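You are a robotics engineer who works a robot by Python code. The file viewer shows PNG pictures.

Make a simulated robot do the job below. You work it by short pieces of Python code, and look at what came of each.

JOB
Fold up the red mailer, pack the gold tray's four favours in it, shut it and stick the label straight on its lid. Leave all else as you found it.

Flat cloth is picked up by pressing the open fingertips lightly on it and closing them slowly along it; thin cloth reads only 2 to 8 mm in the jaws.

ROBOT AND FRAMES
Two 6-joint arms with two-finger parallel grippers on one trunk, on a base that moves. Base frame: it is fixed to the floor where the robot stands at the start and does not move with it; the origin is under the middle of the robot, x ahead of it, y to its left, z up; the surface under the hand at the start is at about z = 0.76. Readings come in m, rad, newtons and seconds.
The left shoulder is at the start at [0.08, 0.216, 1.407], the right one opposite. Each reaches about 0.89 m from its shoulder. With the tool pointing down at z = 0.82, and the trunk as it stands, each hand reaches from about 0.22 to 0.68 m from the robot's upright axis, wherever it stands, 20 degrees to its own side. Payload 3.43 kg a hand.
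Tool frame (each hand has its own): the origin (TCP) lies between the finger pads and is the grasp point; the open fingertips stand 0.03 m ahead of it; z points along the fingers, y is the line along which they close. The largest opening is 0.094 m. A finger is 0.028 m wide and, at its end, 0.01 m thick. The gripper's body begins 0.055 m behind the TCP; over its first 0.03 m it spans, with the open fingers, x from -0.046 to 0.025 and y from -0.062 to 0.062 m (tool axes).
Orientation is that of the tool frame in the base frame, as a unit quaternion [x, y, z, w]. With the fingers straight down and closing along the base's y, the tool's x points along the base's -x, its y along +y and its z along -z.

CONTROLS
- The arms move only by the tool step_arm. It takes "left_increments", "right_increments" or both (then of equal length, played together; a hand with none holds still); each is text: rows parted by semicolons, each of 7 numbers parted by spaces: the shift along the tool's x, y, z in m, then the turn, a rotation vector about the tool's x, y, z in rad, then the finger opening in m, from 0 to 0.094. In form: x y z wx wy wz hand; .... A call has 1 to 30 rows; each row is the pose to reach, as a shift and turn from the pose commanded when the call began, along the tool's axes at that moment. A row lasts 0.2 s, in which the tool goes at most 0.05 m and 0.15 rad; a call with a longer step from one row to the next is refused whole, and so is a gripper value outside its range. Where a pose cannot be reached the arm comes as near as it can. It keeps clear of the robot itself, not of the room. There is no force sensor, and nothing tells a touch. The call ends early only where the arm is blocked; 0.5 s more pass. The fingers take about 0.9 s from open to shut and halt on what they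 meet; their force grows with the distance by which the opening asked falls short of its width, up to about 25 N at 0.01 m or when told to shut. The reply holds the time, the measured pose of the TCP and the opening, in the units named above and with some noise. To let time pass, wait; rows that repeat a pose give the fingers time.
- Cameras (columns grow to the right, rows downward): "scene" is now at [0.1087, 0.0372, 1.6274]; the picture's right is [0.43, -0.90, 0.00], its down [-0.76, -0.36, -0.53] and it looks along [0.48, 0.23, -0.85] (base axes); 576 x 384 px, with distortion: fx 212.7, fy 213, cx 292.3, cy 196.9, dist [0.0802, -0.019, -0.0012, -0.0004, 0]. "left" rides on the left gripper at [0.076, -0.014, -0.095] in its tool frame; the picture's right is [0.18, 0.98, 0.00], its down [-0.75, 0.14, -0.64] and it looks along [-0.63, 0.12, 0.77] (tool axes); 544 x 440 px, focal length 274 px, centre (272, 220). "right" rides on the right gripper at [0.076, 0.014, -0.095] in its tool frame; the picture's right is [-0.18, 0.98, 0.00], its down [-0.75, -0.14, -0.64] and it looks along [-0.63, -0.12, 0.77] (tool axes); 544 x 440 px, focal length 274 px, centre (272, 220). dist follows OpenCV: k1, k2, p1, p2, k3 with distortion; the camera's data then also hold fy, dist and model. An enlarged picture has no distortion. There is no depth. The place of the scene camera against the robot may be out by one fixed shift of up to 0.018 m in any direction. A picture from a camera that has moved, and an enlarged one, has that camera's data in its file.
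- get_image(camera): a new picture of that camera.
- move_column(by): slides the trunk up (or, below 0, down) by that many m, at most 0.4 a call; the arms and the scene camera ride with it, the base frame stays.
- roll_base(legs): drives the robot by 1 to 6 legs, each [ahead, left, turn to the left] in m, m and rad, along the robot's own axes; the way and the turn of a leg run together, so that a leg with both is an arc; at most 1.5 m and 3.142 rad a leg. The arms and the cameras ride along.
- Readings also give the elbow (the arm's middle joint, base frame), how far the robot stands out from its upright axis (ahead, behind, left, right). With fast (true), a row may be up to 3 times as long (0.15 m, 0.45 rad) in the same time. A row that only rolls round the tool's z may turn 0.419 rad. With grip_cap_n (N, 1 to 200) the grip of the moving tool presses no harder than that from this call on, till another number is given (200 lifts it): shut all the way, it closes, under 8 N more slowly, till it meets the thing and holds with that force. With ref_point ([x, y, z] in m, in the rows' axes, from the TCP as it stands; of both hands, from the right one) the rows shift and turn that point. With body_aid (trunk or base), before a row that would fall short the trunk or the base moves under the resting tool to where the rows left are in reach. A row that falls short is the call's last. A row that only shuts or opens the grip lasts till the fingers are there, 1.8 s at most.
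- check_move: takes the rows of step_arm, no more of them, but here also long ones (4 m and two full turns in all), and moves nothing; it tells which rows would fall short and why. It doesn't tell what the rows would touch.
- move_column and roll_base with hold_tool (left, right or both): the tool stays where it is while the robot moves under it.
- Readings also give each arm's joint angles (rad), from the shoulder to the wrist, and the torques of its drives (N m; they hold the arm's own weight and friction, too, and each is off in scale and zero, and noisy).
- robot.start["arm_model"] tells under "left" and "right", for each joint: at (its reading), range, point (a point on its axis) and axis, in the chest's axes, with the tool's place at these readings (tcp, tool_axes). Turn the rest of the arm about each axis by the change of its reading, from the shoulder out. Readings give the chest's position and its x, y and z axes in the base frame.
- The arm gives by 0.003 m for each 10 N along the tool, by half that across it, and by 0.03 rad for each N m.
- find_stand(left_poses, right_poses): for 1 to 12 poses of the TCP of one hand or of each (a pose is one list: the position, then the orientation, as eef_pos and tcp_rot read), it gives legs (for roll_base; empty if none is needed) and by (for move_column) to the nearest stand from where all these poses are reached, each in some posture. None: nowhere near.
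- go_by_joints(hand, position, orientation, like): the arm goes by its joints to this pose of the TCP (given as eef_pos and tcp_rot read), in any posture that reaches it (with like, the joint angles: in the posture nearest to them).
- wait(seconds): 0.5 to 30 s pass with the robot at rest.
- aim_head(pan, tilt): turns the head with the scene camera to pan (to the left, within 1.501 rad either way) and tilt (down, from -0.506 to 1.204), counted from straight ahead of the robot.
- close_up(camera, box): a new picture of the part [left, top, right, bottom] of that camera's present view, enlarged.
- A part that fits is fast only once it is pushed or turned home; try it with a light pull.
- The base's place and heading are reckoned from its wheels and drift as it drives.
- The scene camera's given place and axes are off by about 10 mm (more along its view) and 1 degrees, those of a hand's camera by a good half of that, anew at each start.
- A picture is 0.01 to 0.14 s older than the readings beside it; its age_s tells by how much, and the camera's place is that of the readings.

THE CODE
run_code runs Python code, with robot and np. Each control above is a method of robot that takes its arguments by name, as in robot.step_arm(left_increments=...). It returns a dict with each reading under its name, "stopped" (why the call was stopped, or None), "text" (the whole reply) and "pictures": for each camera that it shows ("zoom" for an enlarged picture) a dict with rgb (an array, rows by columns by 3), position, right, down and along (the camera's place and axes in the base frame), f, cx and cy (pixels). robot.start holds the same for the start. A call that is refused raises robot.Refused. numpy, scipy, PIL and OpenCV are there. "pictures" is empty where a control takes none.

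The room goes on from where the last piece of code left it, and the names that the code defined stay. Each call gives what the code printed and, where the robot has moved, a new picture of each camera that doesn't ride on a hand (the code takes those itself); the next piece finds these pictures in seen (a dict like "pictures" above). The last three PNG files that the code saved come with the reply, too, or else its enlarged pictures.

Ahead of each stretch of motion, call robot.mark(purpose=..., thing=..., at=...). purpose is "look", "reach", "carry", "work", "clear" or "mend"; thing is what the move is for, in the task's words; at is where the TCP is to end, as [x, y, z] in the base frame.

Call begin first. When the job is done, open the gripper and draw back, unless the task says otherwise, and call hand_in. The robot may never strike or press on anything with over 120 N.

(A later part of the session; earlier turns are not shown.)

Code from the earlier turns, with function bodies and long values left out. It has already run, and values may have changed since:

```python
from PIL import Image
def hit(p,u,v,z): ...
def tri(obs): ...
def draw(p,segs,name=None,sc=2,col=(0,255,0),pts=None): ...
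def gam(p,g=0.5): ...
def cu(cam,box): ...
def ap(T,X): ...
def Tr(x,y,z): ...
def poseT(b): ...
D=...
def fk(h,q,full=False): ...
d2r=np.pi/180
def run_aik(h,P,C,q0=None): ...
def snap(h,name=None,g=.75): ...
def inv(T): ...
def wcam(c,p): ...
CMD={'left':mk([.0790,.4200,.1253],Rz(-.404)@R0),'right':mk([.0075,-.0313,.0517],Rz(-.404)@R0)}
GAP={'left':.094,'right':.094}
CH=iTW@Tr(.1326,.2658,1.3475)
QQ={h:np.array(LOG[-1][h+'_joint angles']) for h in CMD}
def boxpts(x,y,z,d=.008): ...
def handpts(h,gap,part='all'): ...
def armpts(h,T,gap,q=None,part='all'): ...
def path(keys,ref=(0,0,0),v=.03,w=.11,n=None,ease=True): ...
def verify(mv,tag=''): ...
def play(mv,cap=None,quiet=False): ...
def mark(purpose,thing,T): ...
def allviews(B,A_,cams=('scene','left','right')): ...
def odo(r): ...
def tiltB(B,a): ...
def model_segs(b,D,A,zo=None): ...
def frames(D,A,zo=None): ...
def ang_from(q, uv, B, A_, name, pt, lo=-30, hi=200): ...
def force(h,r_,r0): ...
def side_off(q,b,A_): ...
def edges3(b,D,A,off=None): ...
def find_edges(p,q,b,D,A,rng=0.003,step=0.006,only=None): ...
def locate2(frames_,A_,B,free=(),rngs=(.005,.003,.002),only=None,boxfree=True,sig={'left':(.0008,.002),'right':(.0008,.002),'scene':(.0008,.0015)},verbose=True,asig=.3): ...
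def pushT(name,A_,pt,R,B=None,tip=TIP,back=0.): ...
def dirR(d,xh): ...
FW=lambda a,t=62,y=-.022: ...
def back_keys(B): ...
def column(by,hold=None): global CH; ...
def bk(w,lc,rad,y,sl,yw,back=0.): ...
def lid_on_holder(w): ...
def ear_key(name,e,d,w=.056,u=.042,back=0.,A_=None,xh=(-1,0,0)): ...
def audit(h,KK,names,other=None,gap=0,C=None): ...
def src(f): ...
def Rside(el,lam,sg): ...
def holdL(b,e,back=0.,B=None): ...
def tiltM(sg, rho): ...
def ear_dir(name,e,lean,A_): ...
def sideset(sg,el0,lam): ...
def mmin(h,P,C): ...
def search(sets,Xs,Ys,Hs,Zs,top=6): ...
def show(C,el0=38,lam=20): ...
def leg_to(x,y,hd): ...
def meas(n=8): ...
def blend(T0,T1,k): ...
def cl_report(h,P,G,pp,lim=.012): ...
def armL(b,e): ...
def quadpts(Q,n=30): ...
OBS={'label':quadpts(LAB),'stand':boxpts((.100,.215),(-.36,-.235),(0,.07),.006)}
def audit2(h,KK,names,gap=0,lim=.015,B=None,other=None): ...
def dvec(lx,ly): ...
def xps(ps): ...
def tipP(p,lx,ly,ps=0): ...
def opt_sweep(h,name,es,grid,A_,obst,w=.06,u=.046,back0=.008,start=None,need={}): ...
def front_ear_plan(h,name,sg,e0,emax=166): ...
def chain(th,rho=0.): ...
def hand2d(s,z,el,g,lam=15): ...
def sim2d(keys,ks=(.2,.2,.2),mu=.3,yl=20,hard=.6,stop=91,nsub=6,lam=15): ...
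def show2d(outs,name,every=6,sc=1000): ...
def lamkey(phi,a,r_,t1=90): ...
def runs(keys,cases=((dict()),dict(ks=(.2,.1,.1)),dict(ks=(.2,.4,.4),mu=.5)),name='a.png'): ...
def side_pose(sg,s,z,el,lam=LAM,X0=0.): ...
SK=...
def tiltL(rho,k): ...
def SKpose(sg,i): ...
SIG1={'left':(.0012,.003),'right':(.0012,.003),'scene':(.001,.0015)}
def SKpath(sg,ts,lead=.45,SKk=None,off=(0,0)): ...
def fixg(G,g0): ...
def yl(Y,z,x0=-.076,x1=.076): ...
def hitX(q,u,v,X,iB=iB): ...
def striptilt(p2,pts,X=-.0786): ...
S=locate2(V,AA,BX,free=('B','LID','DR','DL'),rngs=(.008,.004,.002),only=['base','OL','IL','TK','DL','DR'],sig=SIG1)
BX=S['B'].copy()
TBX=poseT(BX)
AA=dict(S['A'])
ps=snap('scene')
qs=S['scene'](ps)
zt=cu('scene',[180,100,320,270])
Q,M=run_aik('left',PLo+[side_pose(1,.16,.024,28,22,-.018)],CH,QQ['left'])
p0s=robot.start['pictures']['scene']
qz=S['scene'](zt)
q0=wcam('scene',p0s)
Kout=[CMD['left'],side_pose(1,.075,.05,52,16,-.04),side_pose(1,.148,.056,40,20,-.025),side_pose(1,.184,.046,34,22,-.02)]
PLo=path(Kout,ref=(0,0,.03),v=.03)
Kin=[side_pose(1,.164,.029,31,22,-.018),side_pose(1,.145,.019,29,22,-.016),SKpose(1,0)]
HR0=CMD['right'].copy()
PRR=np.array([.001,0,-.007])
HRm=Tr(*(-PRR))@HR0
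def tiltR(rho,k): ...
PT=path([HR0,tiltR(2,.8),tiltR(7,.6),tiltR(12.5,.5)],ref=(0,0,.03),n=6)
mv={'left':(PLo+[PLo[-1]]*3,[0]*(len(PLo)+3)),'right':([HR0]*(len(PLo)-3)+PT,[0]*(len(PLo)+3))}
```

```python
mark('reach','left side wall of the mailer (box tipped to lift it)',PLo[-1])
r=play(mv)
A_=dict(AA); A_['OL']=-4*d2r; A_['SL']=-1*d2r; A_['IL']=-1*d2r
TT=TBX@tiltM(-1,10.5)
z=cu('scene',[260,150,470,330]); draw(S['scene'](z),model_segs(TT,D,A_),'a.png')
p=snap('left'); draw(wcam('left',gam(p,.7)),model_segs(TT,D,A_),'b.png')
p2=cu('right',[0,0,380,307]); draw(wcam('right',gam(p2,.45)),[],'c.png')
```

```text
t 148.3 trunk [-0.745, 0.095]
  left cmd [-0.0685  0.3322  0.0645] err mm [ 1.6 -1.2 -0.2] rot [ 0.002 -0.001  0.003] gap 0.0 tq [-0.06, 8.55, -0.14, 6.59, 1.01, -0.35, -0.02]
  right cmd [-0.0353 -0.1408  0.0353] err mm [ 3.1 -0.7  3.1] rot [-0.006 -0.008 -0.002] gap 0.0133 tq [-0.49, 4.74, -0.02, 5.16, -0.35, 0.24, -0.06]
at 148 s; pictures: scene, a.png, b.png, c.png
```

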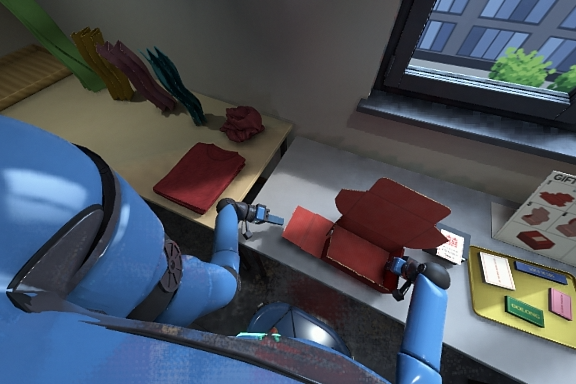

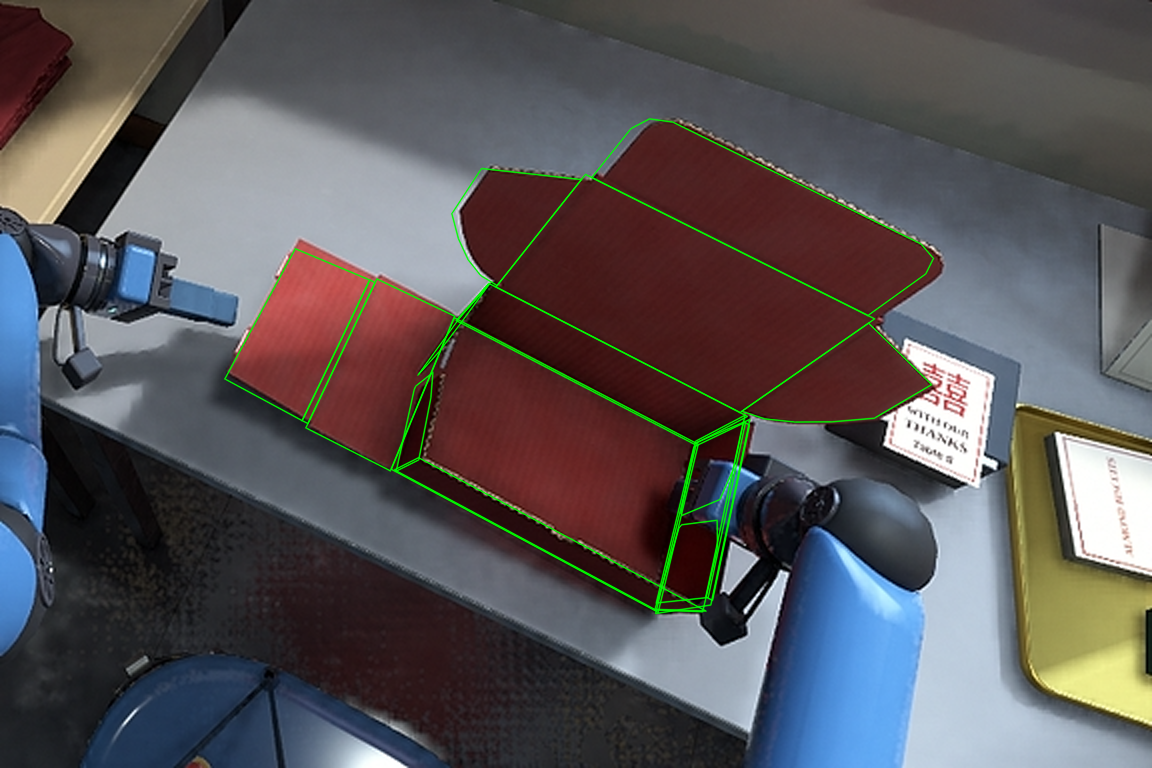

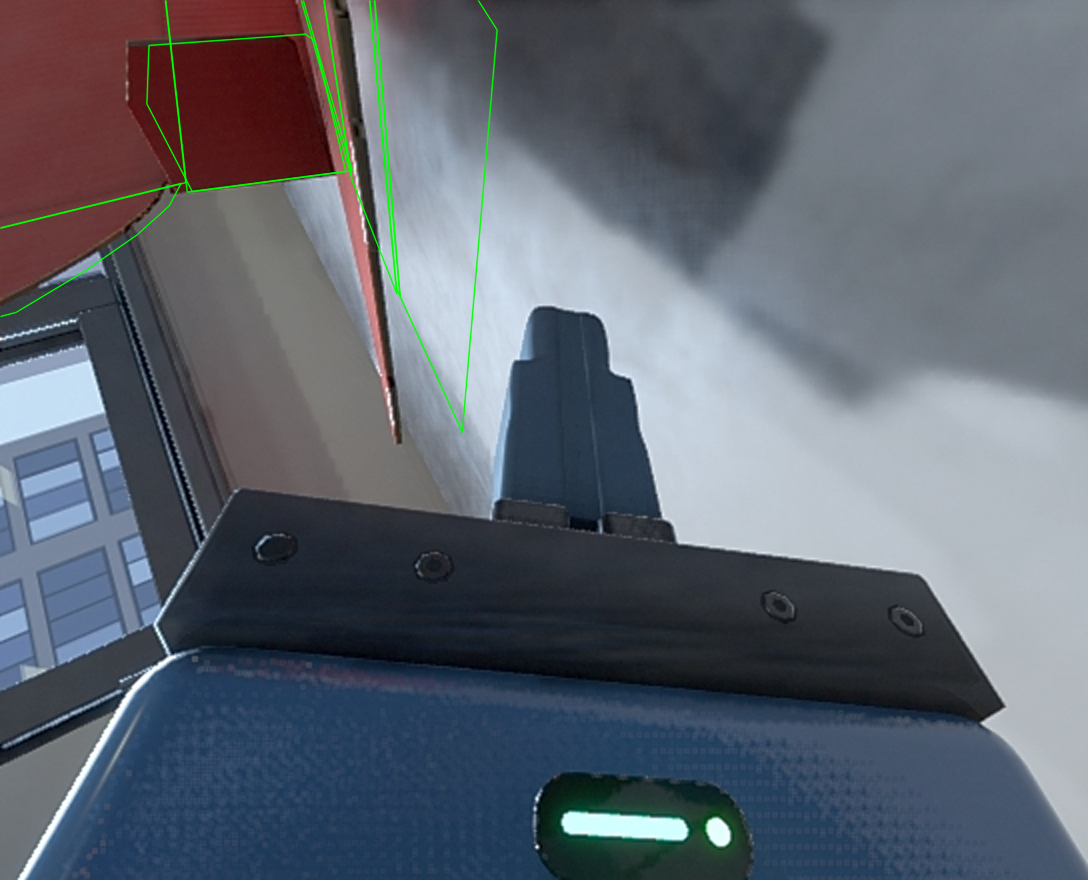

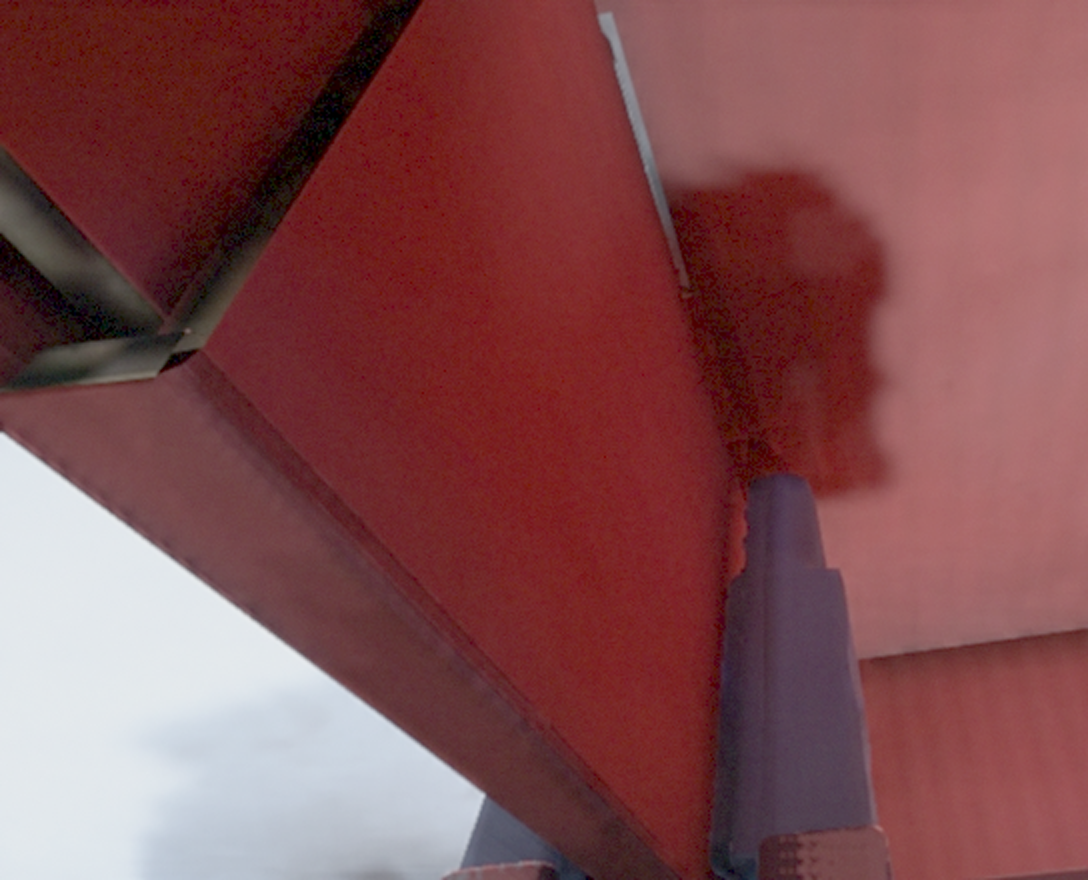

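```python
Pin=path([CMD['left']]+Kin,ref=(0,0,.03),n=5)
ts=[.25,.6,1,1.4,1.8,2.25,2.75,3.25,3.75,4.25,4.75,5.25,5.75,6.25,6.75,7.2,7.6,8]
P,G=SKpath(1,ts); G=fixg(G,0)
HR1=Tr(.001,0,-.009)@TBX@tiltM(-1,-.7)@inv(TBX)@HRm
PU=path([CMD['right'],tiltR(7,.6),tiltR(2,.85),HR1],ref=(0,0,.03),n=7)
mv={'left':(Pin+P,[0]*5+G),'right':([CMD['right']]*3+PU,[0]*10)}
verify(mv)
mark('work','left side wall of the mailer, folded up',P[-1])
r=play(mv)
A_=dict(AA); A_.update(OL=90*d2r,SL=30*d2r,IL=22*d2r,EBL=90*d2r,EFL=90*d2r)
V=allviews(BX,A_,cams=('scene',))
S=locate2(V,A_,BX,free=('B','LID','DR','DL'),rngs=(.005,.003,.002),only=['TK','DL','DR'],sig=SIG1)
z=cu('scene',[260,150,470,330]); draw(S['scene'](z),model_segs(BX,D,A_),'a.png')
p=snap('left'); draw(wcam('left',gam(p,.7)),model_segs(BX,D,A_),'b.png')
```

```text
left rows 23 step [0.0151 0.0266] margin 0.42 j4 row0 dq 0.07 zmin 0.0072
 right rows 10 step [0.0024 0.0377] margin 0.77 j4 row0 dq 0.05 zmin -0.0027
 arm-arm 0.172 row 22
t 153.2 trunk [-0.745, 0.095]
  left cmd [-0.0422  0.1359  0.0986] err mm [ 2.  12.5  4.5] rot [-0.008 -0.002  0.004] gap 0.051 tq [-13.57, 4.38, 0.0, 4.58, 3.37, -1.94, -0.15]
  right cmd [-0.0349 -0.1312  0.0302] err mm [ 4.5 -5.7  7.2] rot [ 0.043 -0.012 -0.006] gap 0.0165 tq [-8.23, 0.16, 0.66, -0.39, 4.24, -0.39, -0.27]
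n [1] med 0.0 B [-0.0463 -0.0066  0.      0.0116] B 86.0(9.7) LID -7.7(14.8) DR 0.8(17.2) DL 9.5(16.9) noise 0.0
at 153 s; pictures: scene, a.png, b.png
```

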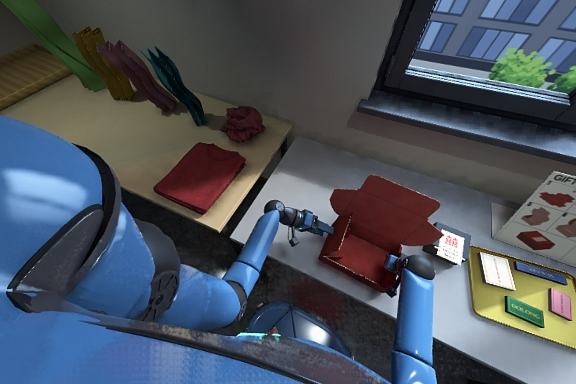

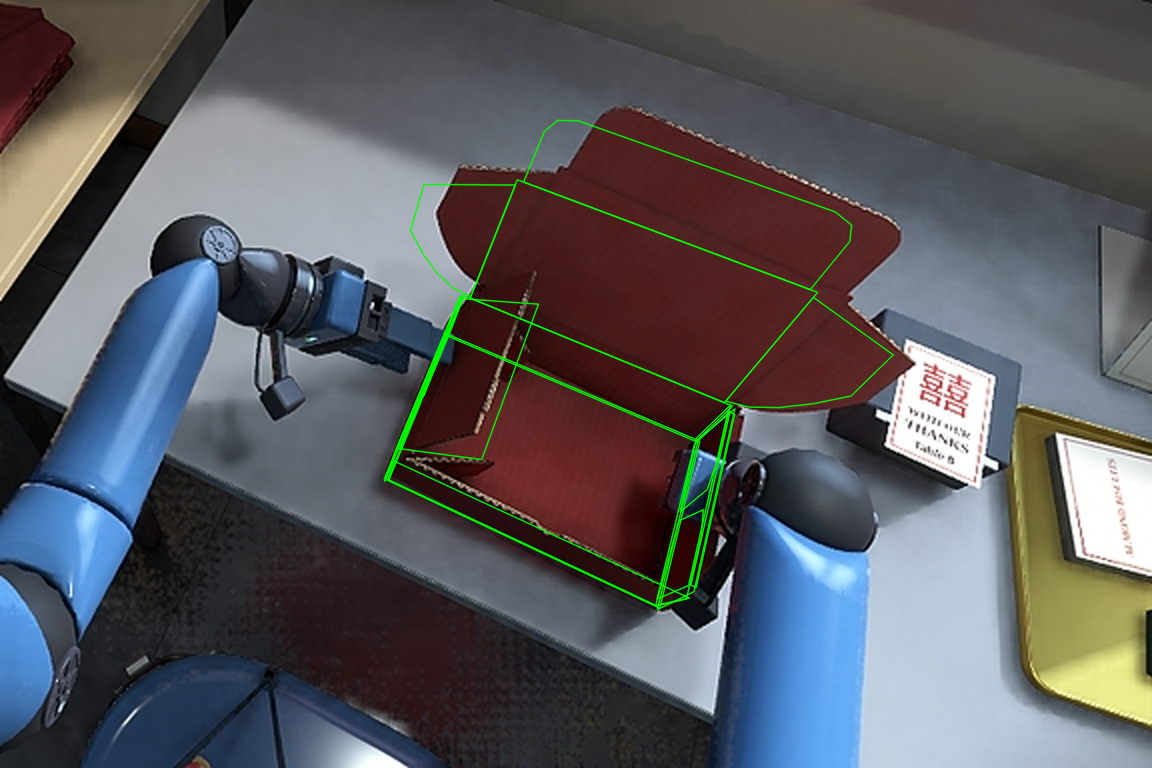

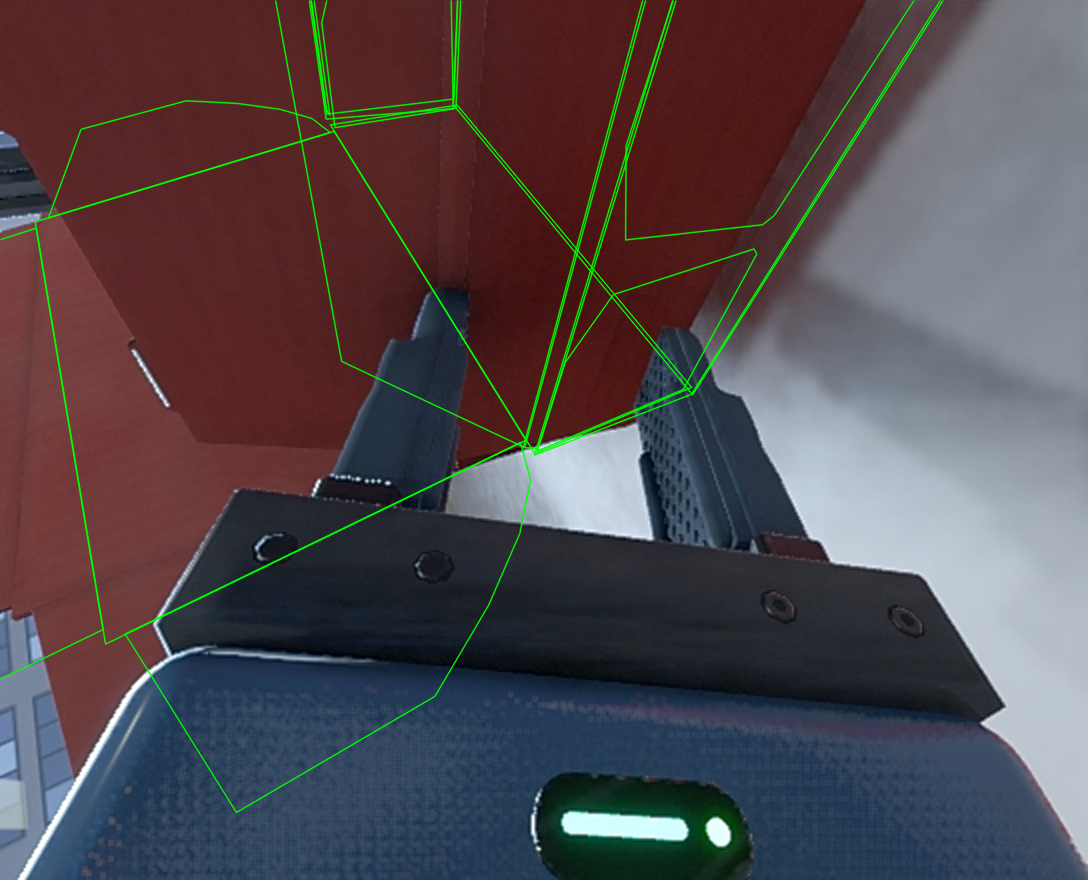

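```python
z=cu('scene',[310,205,385,280]); draw(S['scene'](gam(z,.45)),[],'a.png')
p=snap('right'); draw(wcam('right',gam(p,.5)),[],'b.png')
p2=snap('left'); draw(wcam('left',gam(p2,.45)),[],'c.png')
```

```text
at 153 s; pictures: a.png, b.png, c.png
```

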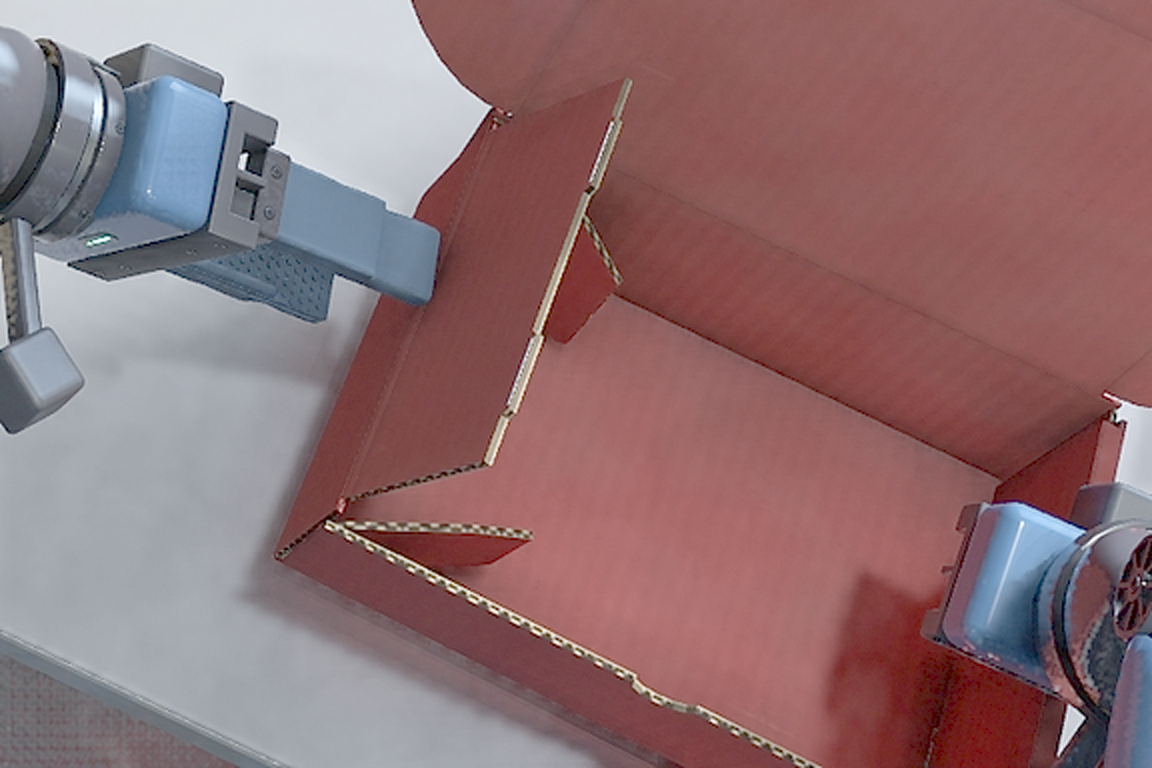

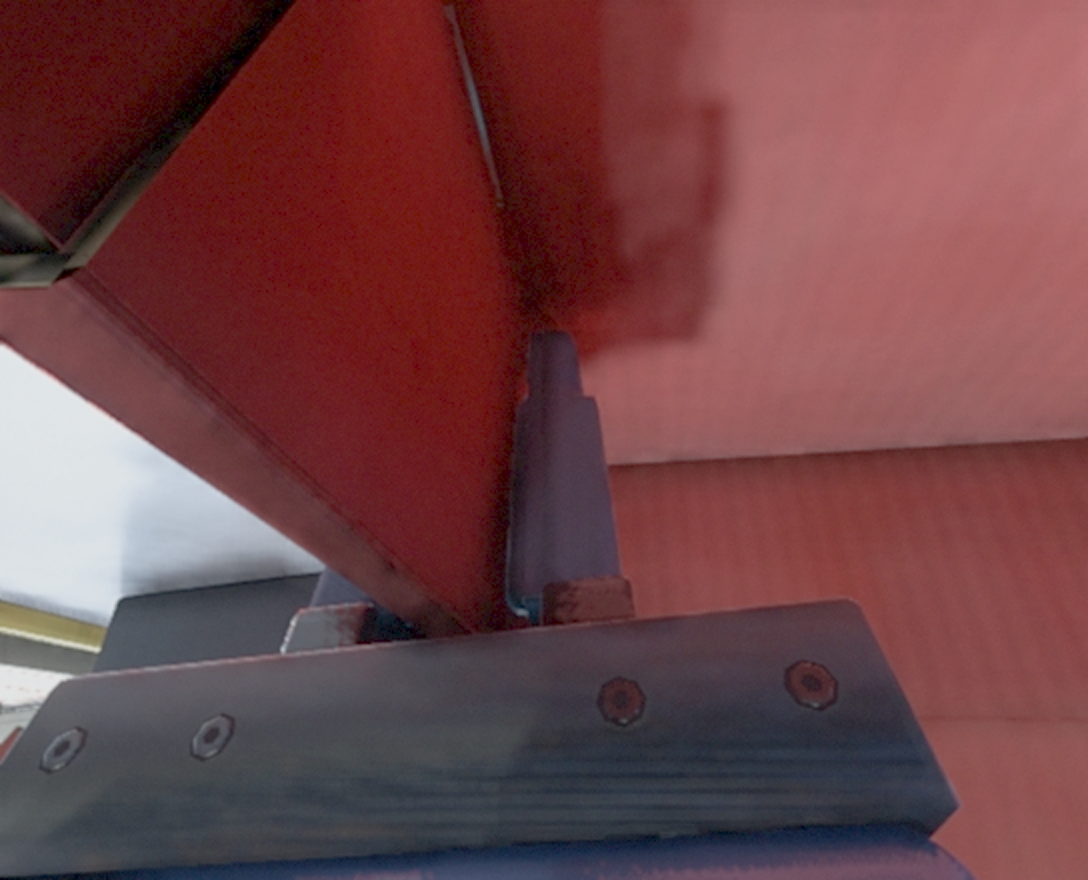

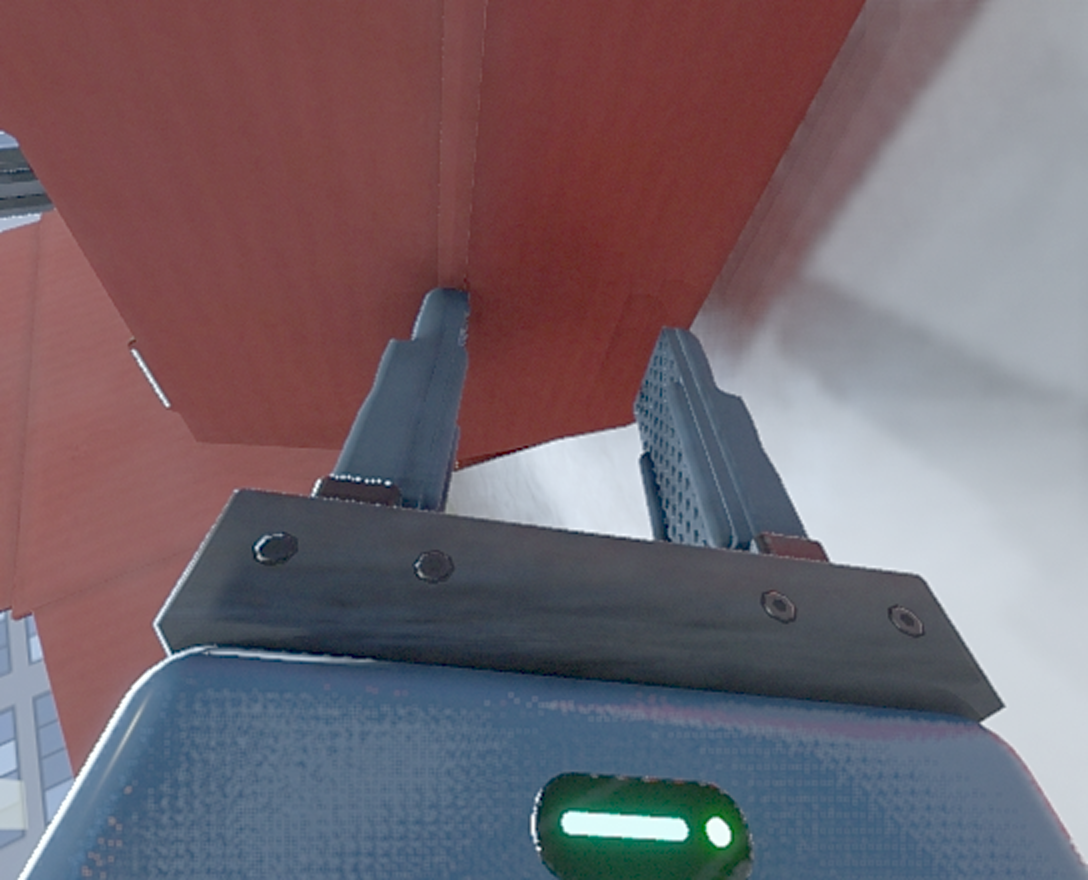

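```python
Tb=Tr(0,.021,.003)@CMD['left']
P=path([CMD['left'],Tb],n=4)
mark('mend','left side wall of the mailer, pressure taken off',Tb)
r=play({'left':(P,[GAP['left']]*4)})
A_=dict(AA); A_.update(OL=85*d2r,SL=15*d2r,IL=12*d2r,EBL=85*d2r,EFL=85*d2r)
z=cu('scene',[260,150,470,330]); draw(S['scene'](z),model_segs(BX,D,A_),'a.png')
z2=cu('scene',[310,205,385,280]); draw(S['scene'](gam(z2,.45)),[],'b.png')
p=snap('left'); draw(wcam('left',gam(p,.5)),model_segs(BX,D,A_),'c.png')
```

```text
t 154.4 trunk [-0.745, 0.095]
  left cmd [-0.0422  0.1569  0.1016] err mm [ 1.1 -0.5 -2.9] rot [ 0.007 -0.001  0.001] gap 0.0522 tq [-2.57, 9.8, 0.14, 9.0, 2.7, -0.43, 0.06]
  right cmd [-0.0349 -0.1312  0.0302] err mm [ 4.3 -5.3  8.7] rot [ 0.036 -0.01  -0.003] gap 0.0158 tq [-3.43, -0.12, -0.02, -1.19, 1.63, -0.32, -0.3]
at 155 s; pictures: scene, a.png, b.png, c.png
```

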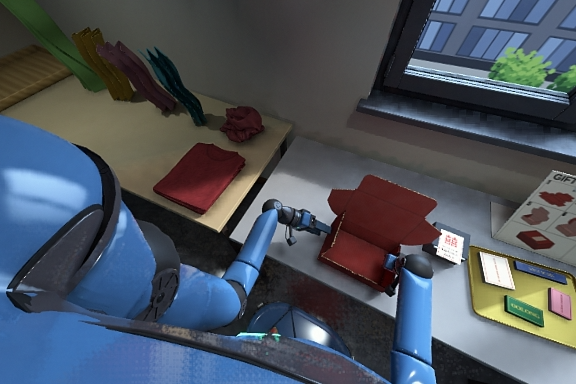

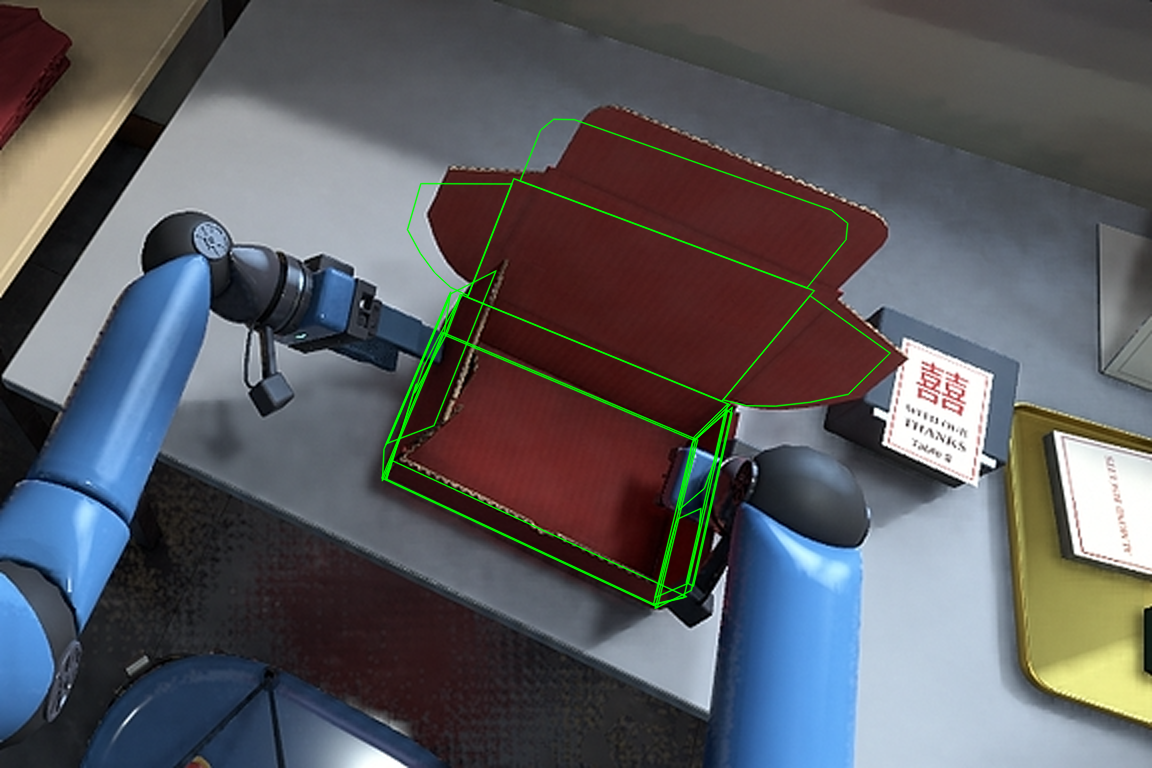

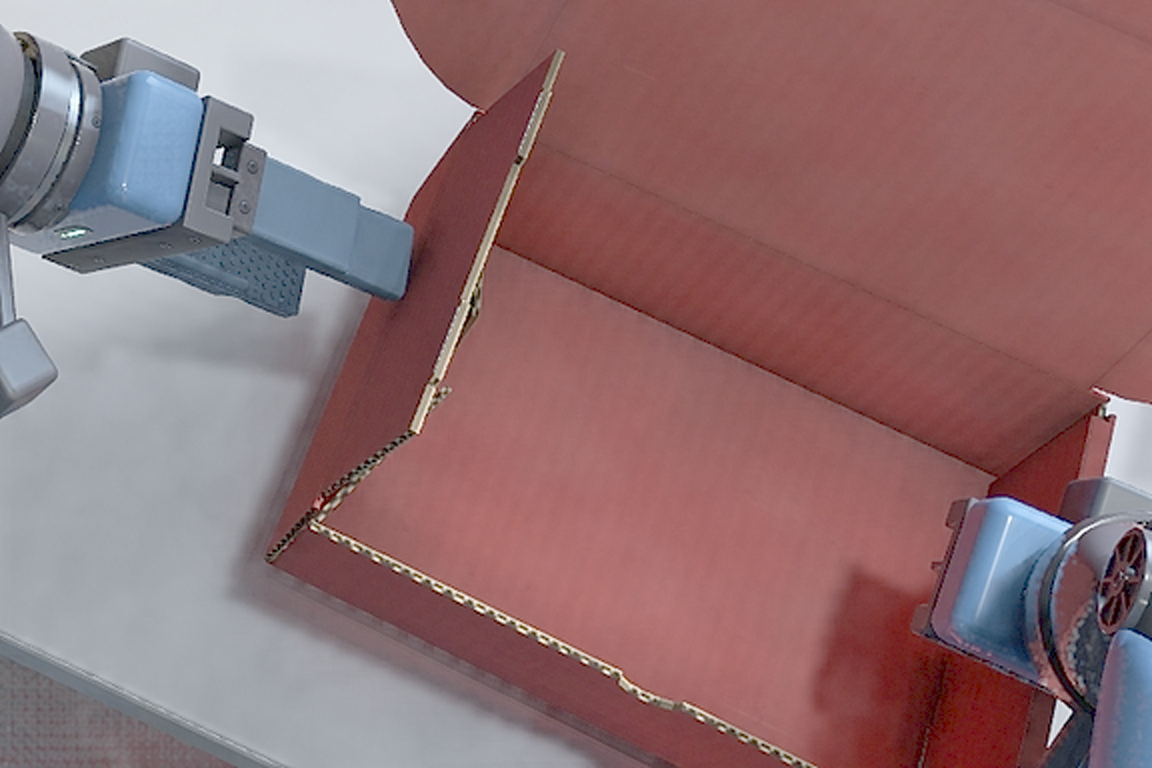

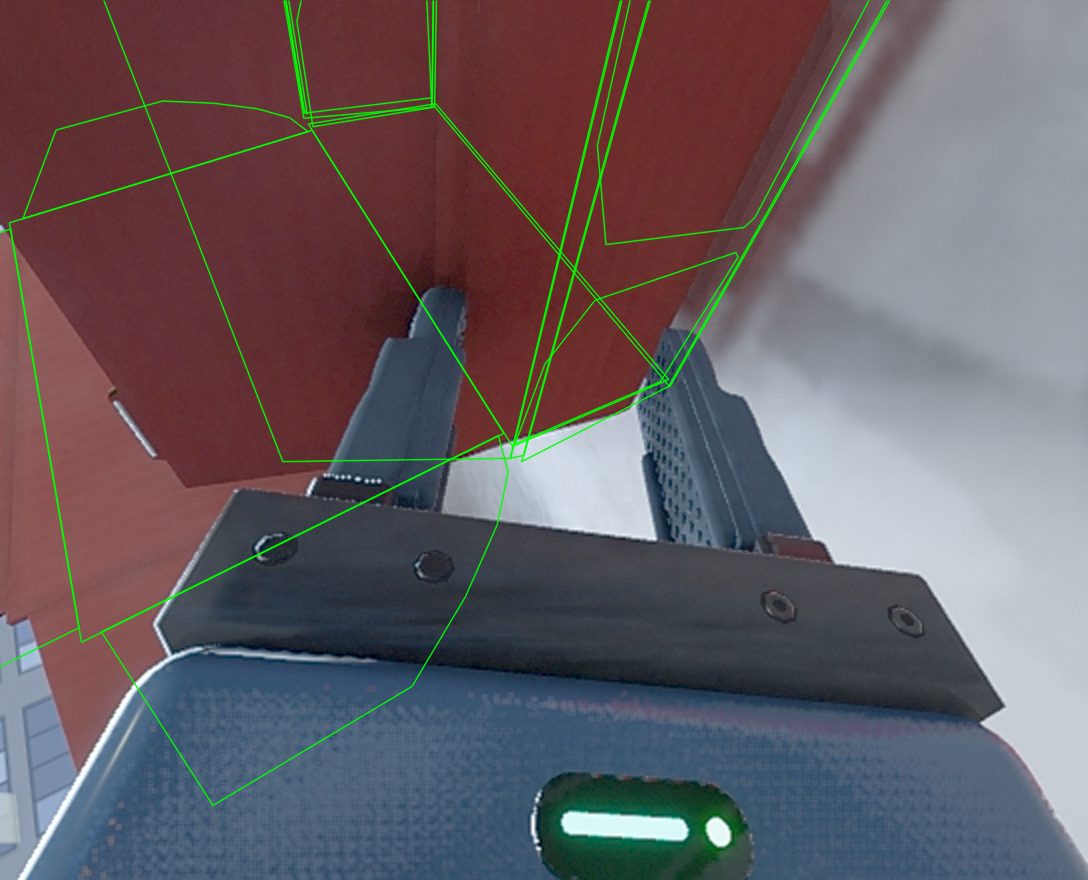

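```python
Tb=Tr(0,.016,.002)@CMD['left']
P=path([CMD['left'],Tb],n=4)
mark('mend','left side wall of the mailer, pressure taken off',Tb)
r=play({'left':(P,[GAP['left']]*4)})
A_=dict(AA); A_.update(OL=80*d2r,SL=12*d2r,IL=10*d2r,EBL=85*d2r,EFL=85*d2r)
z=cu('scene',[260,150,470,330]); draw(S['scene'](z),model_segs(BX,D,A_),'a.png')
z2=cu('scene',[310,205,385,280]); draw(S['scene'](gam(z2,.45)),[],'b.png')
p=snap('left'); draw(wcam('left',gam(p,.5)),model_segs(BX,D,A_),'c.png')
```

```text
t 155.9 trunk [-0.745, 0.095]
  left cmd [-0.0422  0.1729  0.1036] err mm [ 2.8 -2.6 -3.8] rot [ 0.013  0.001 -0.002] gap 0.0526 tq [-0.23, 9.94, 0.23, 10.04, 2.59, 0.0, 0.11]
  right cmd [-0.0349 -0.1312  0.0302] err mm [ 4.  -3.7  9. ] rot [ 0.039 -0.007 -0.004] gap 0.0161 tq [-2.71, 0.15, 0.33, -2.18, 0.03, -0.66, -0.28]
at 156 s; pictures: scene, a.png, b.png, c.png
```

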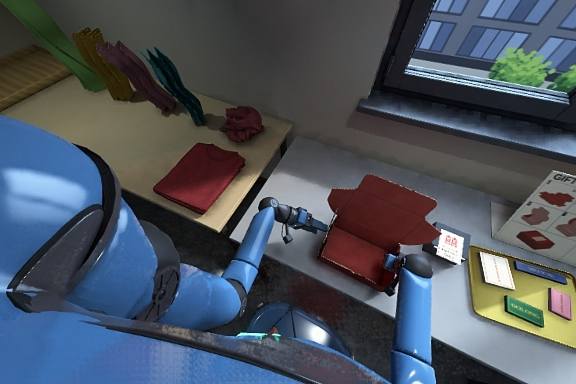

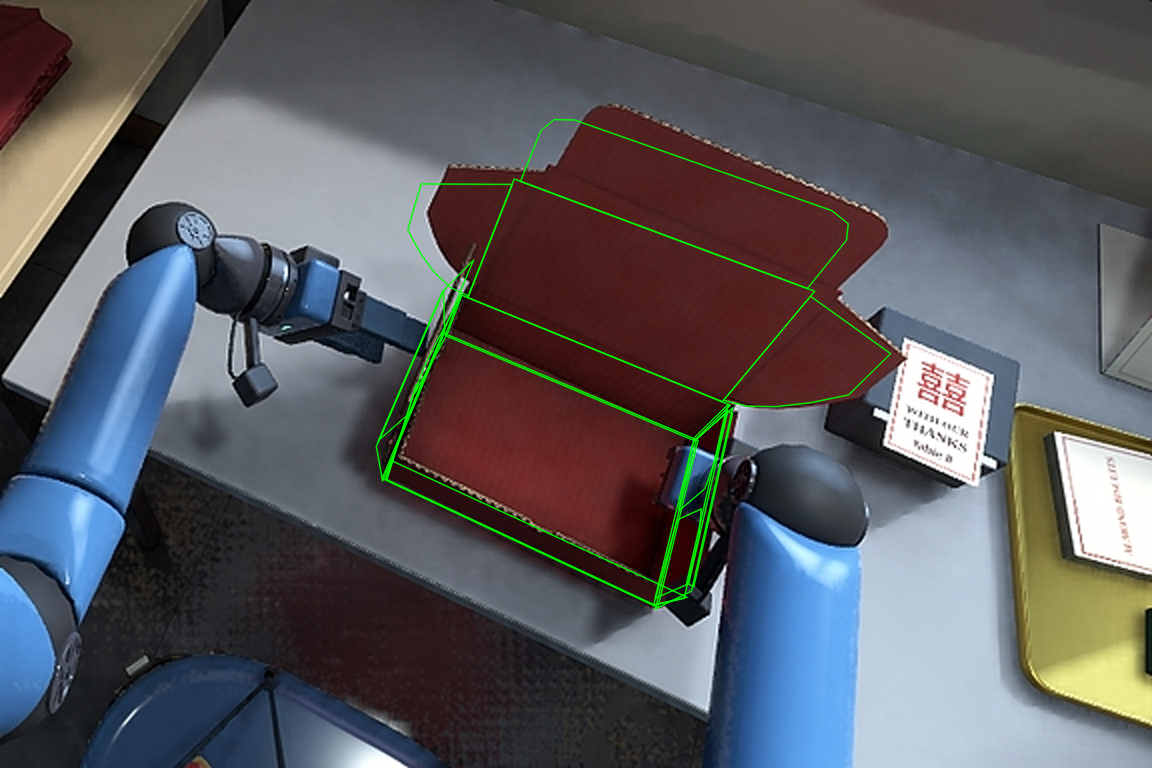

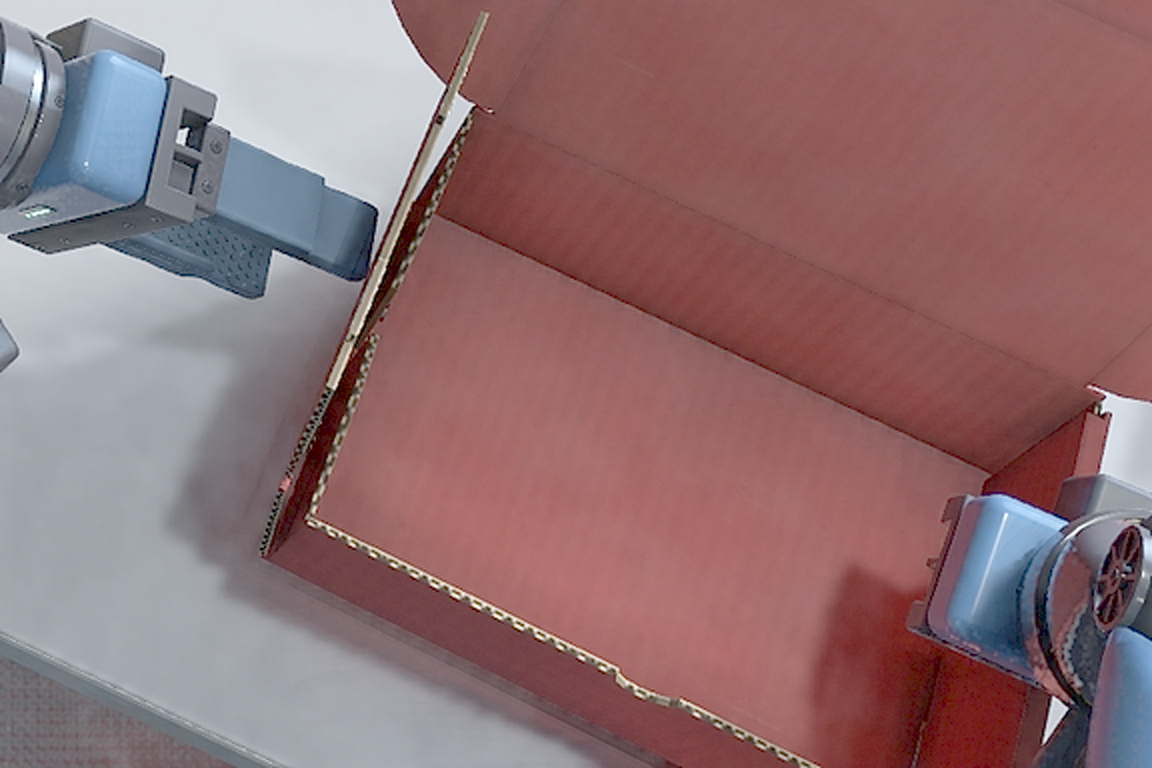

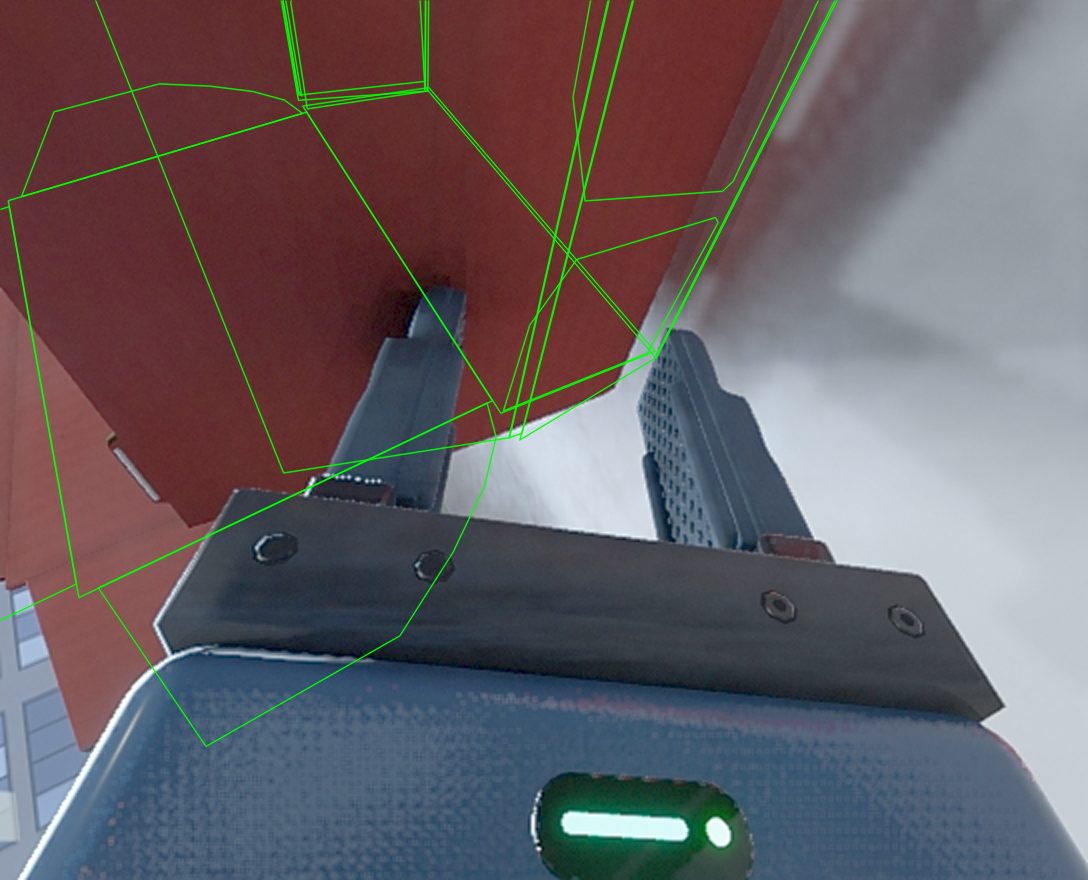

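```python
c=ap(inv(TBX),ap(CMD['left'],[.014,0,.03])); print(c,c[1]-D['b'])
K=[CMD['left'],side_pose(1,.03,.068,33),side_pose(1,.046,.055,31),side_pose(1,.082,.047,29)]
P=path(K,ref=(0,0,.03),n=8); G=[.044,.032,.02,.008,0,0,0,0]
verify({'left':(P,G)})
mark('mend','left side wall of the mailer, fingertip freed from the seam',P[-1])
r=play({'left':(P,G)})
A_=dict(AA); A_.update(OL=48*d2r,SL=5*d2r,IL=4*d2r,EBL=80*d2r,EFL=80*d2r)
V=allviews(BX,A_,cams=('scene',))
S=locate2(V,A_,BX,free=('B','LID','DR','DL','OL','IL'),rngs=(.012,.006,.003,.002),only=['TK','DL','DR','OL','IL'],sig=SIG1)
z=cu('scene',[260,150,470,330]); draw(S['scene'](z),model_segs(S['B'],D,S['A']),'a.png')
p=snap('left'); draw(wcam('left',gam(p,.5)),model_segs(S['B'],D,S['A']),'b.png')
p2=snap('right'); draw(wcam('right',gam(p2,.5)),model_segs(S['B'],D,S['A']),'c.png')
```

```text
[0.0004 0.1522 0.0857] 0.024515195196886164
 left rows 8 step [0.0116 0.021 ] margin 0.50 j4 row7 dq 0.06 zmin 0.0383
 arm-arm 0.213 row 0
t 158.5 trunk [-0.745, 0.095]
  left cmd [-0.0433  0.2316  0.0628] err mm [ 1.4 -0.4 -1.1] rot [ 0.001 -0.001 -0.002] gap 0.0 tq [-0.28, 8.35, 0.4, 6.93, 1.04, -0.23, 0.04]
  right cmd [-0.0349 -0.1312  0.0302] err mm [4.  0.8 8.2] rot [ 0.008 -0.007 -0.002] gap 0.0132 tq [1.6, -1.07, 0.09, -1.27, -1.77, -0.77, -0.06]
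n [384] med 0.17 B [-0.0475 -0.0027  0.      0.0158] B 84.5(0.4) LID -8.4(0.5) DR 0.9(0.3) DL 9.4(0.4) OL 44.4(0.2) IL -3.3(0.4) noise 0.0006
at 159 s; pictures: scene, a.png, b.png, c.png
```

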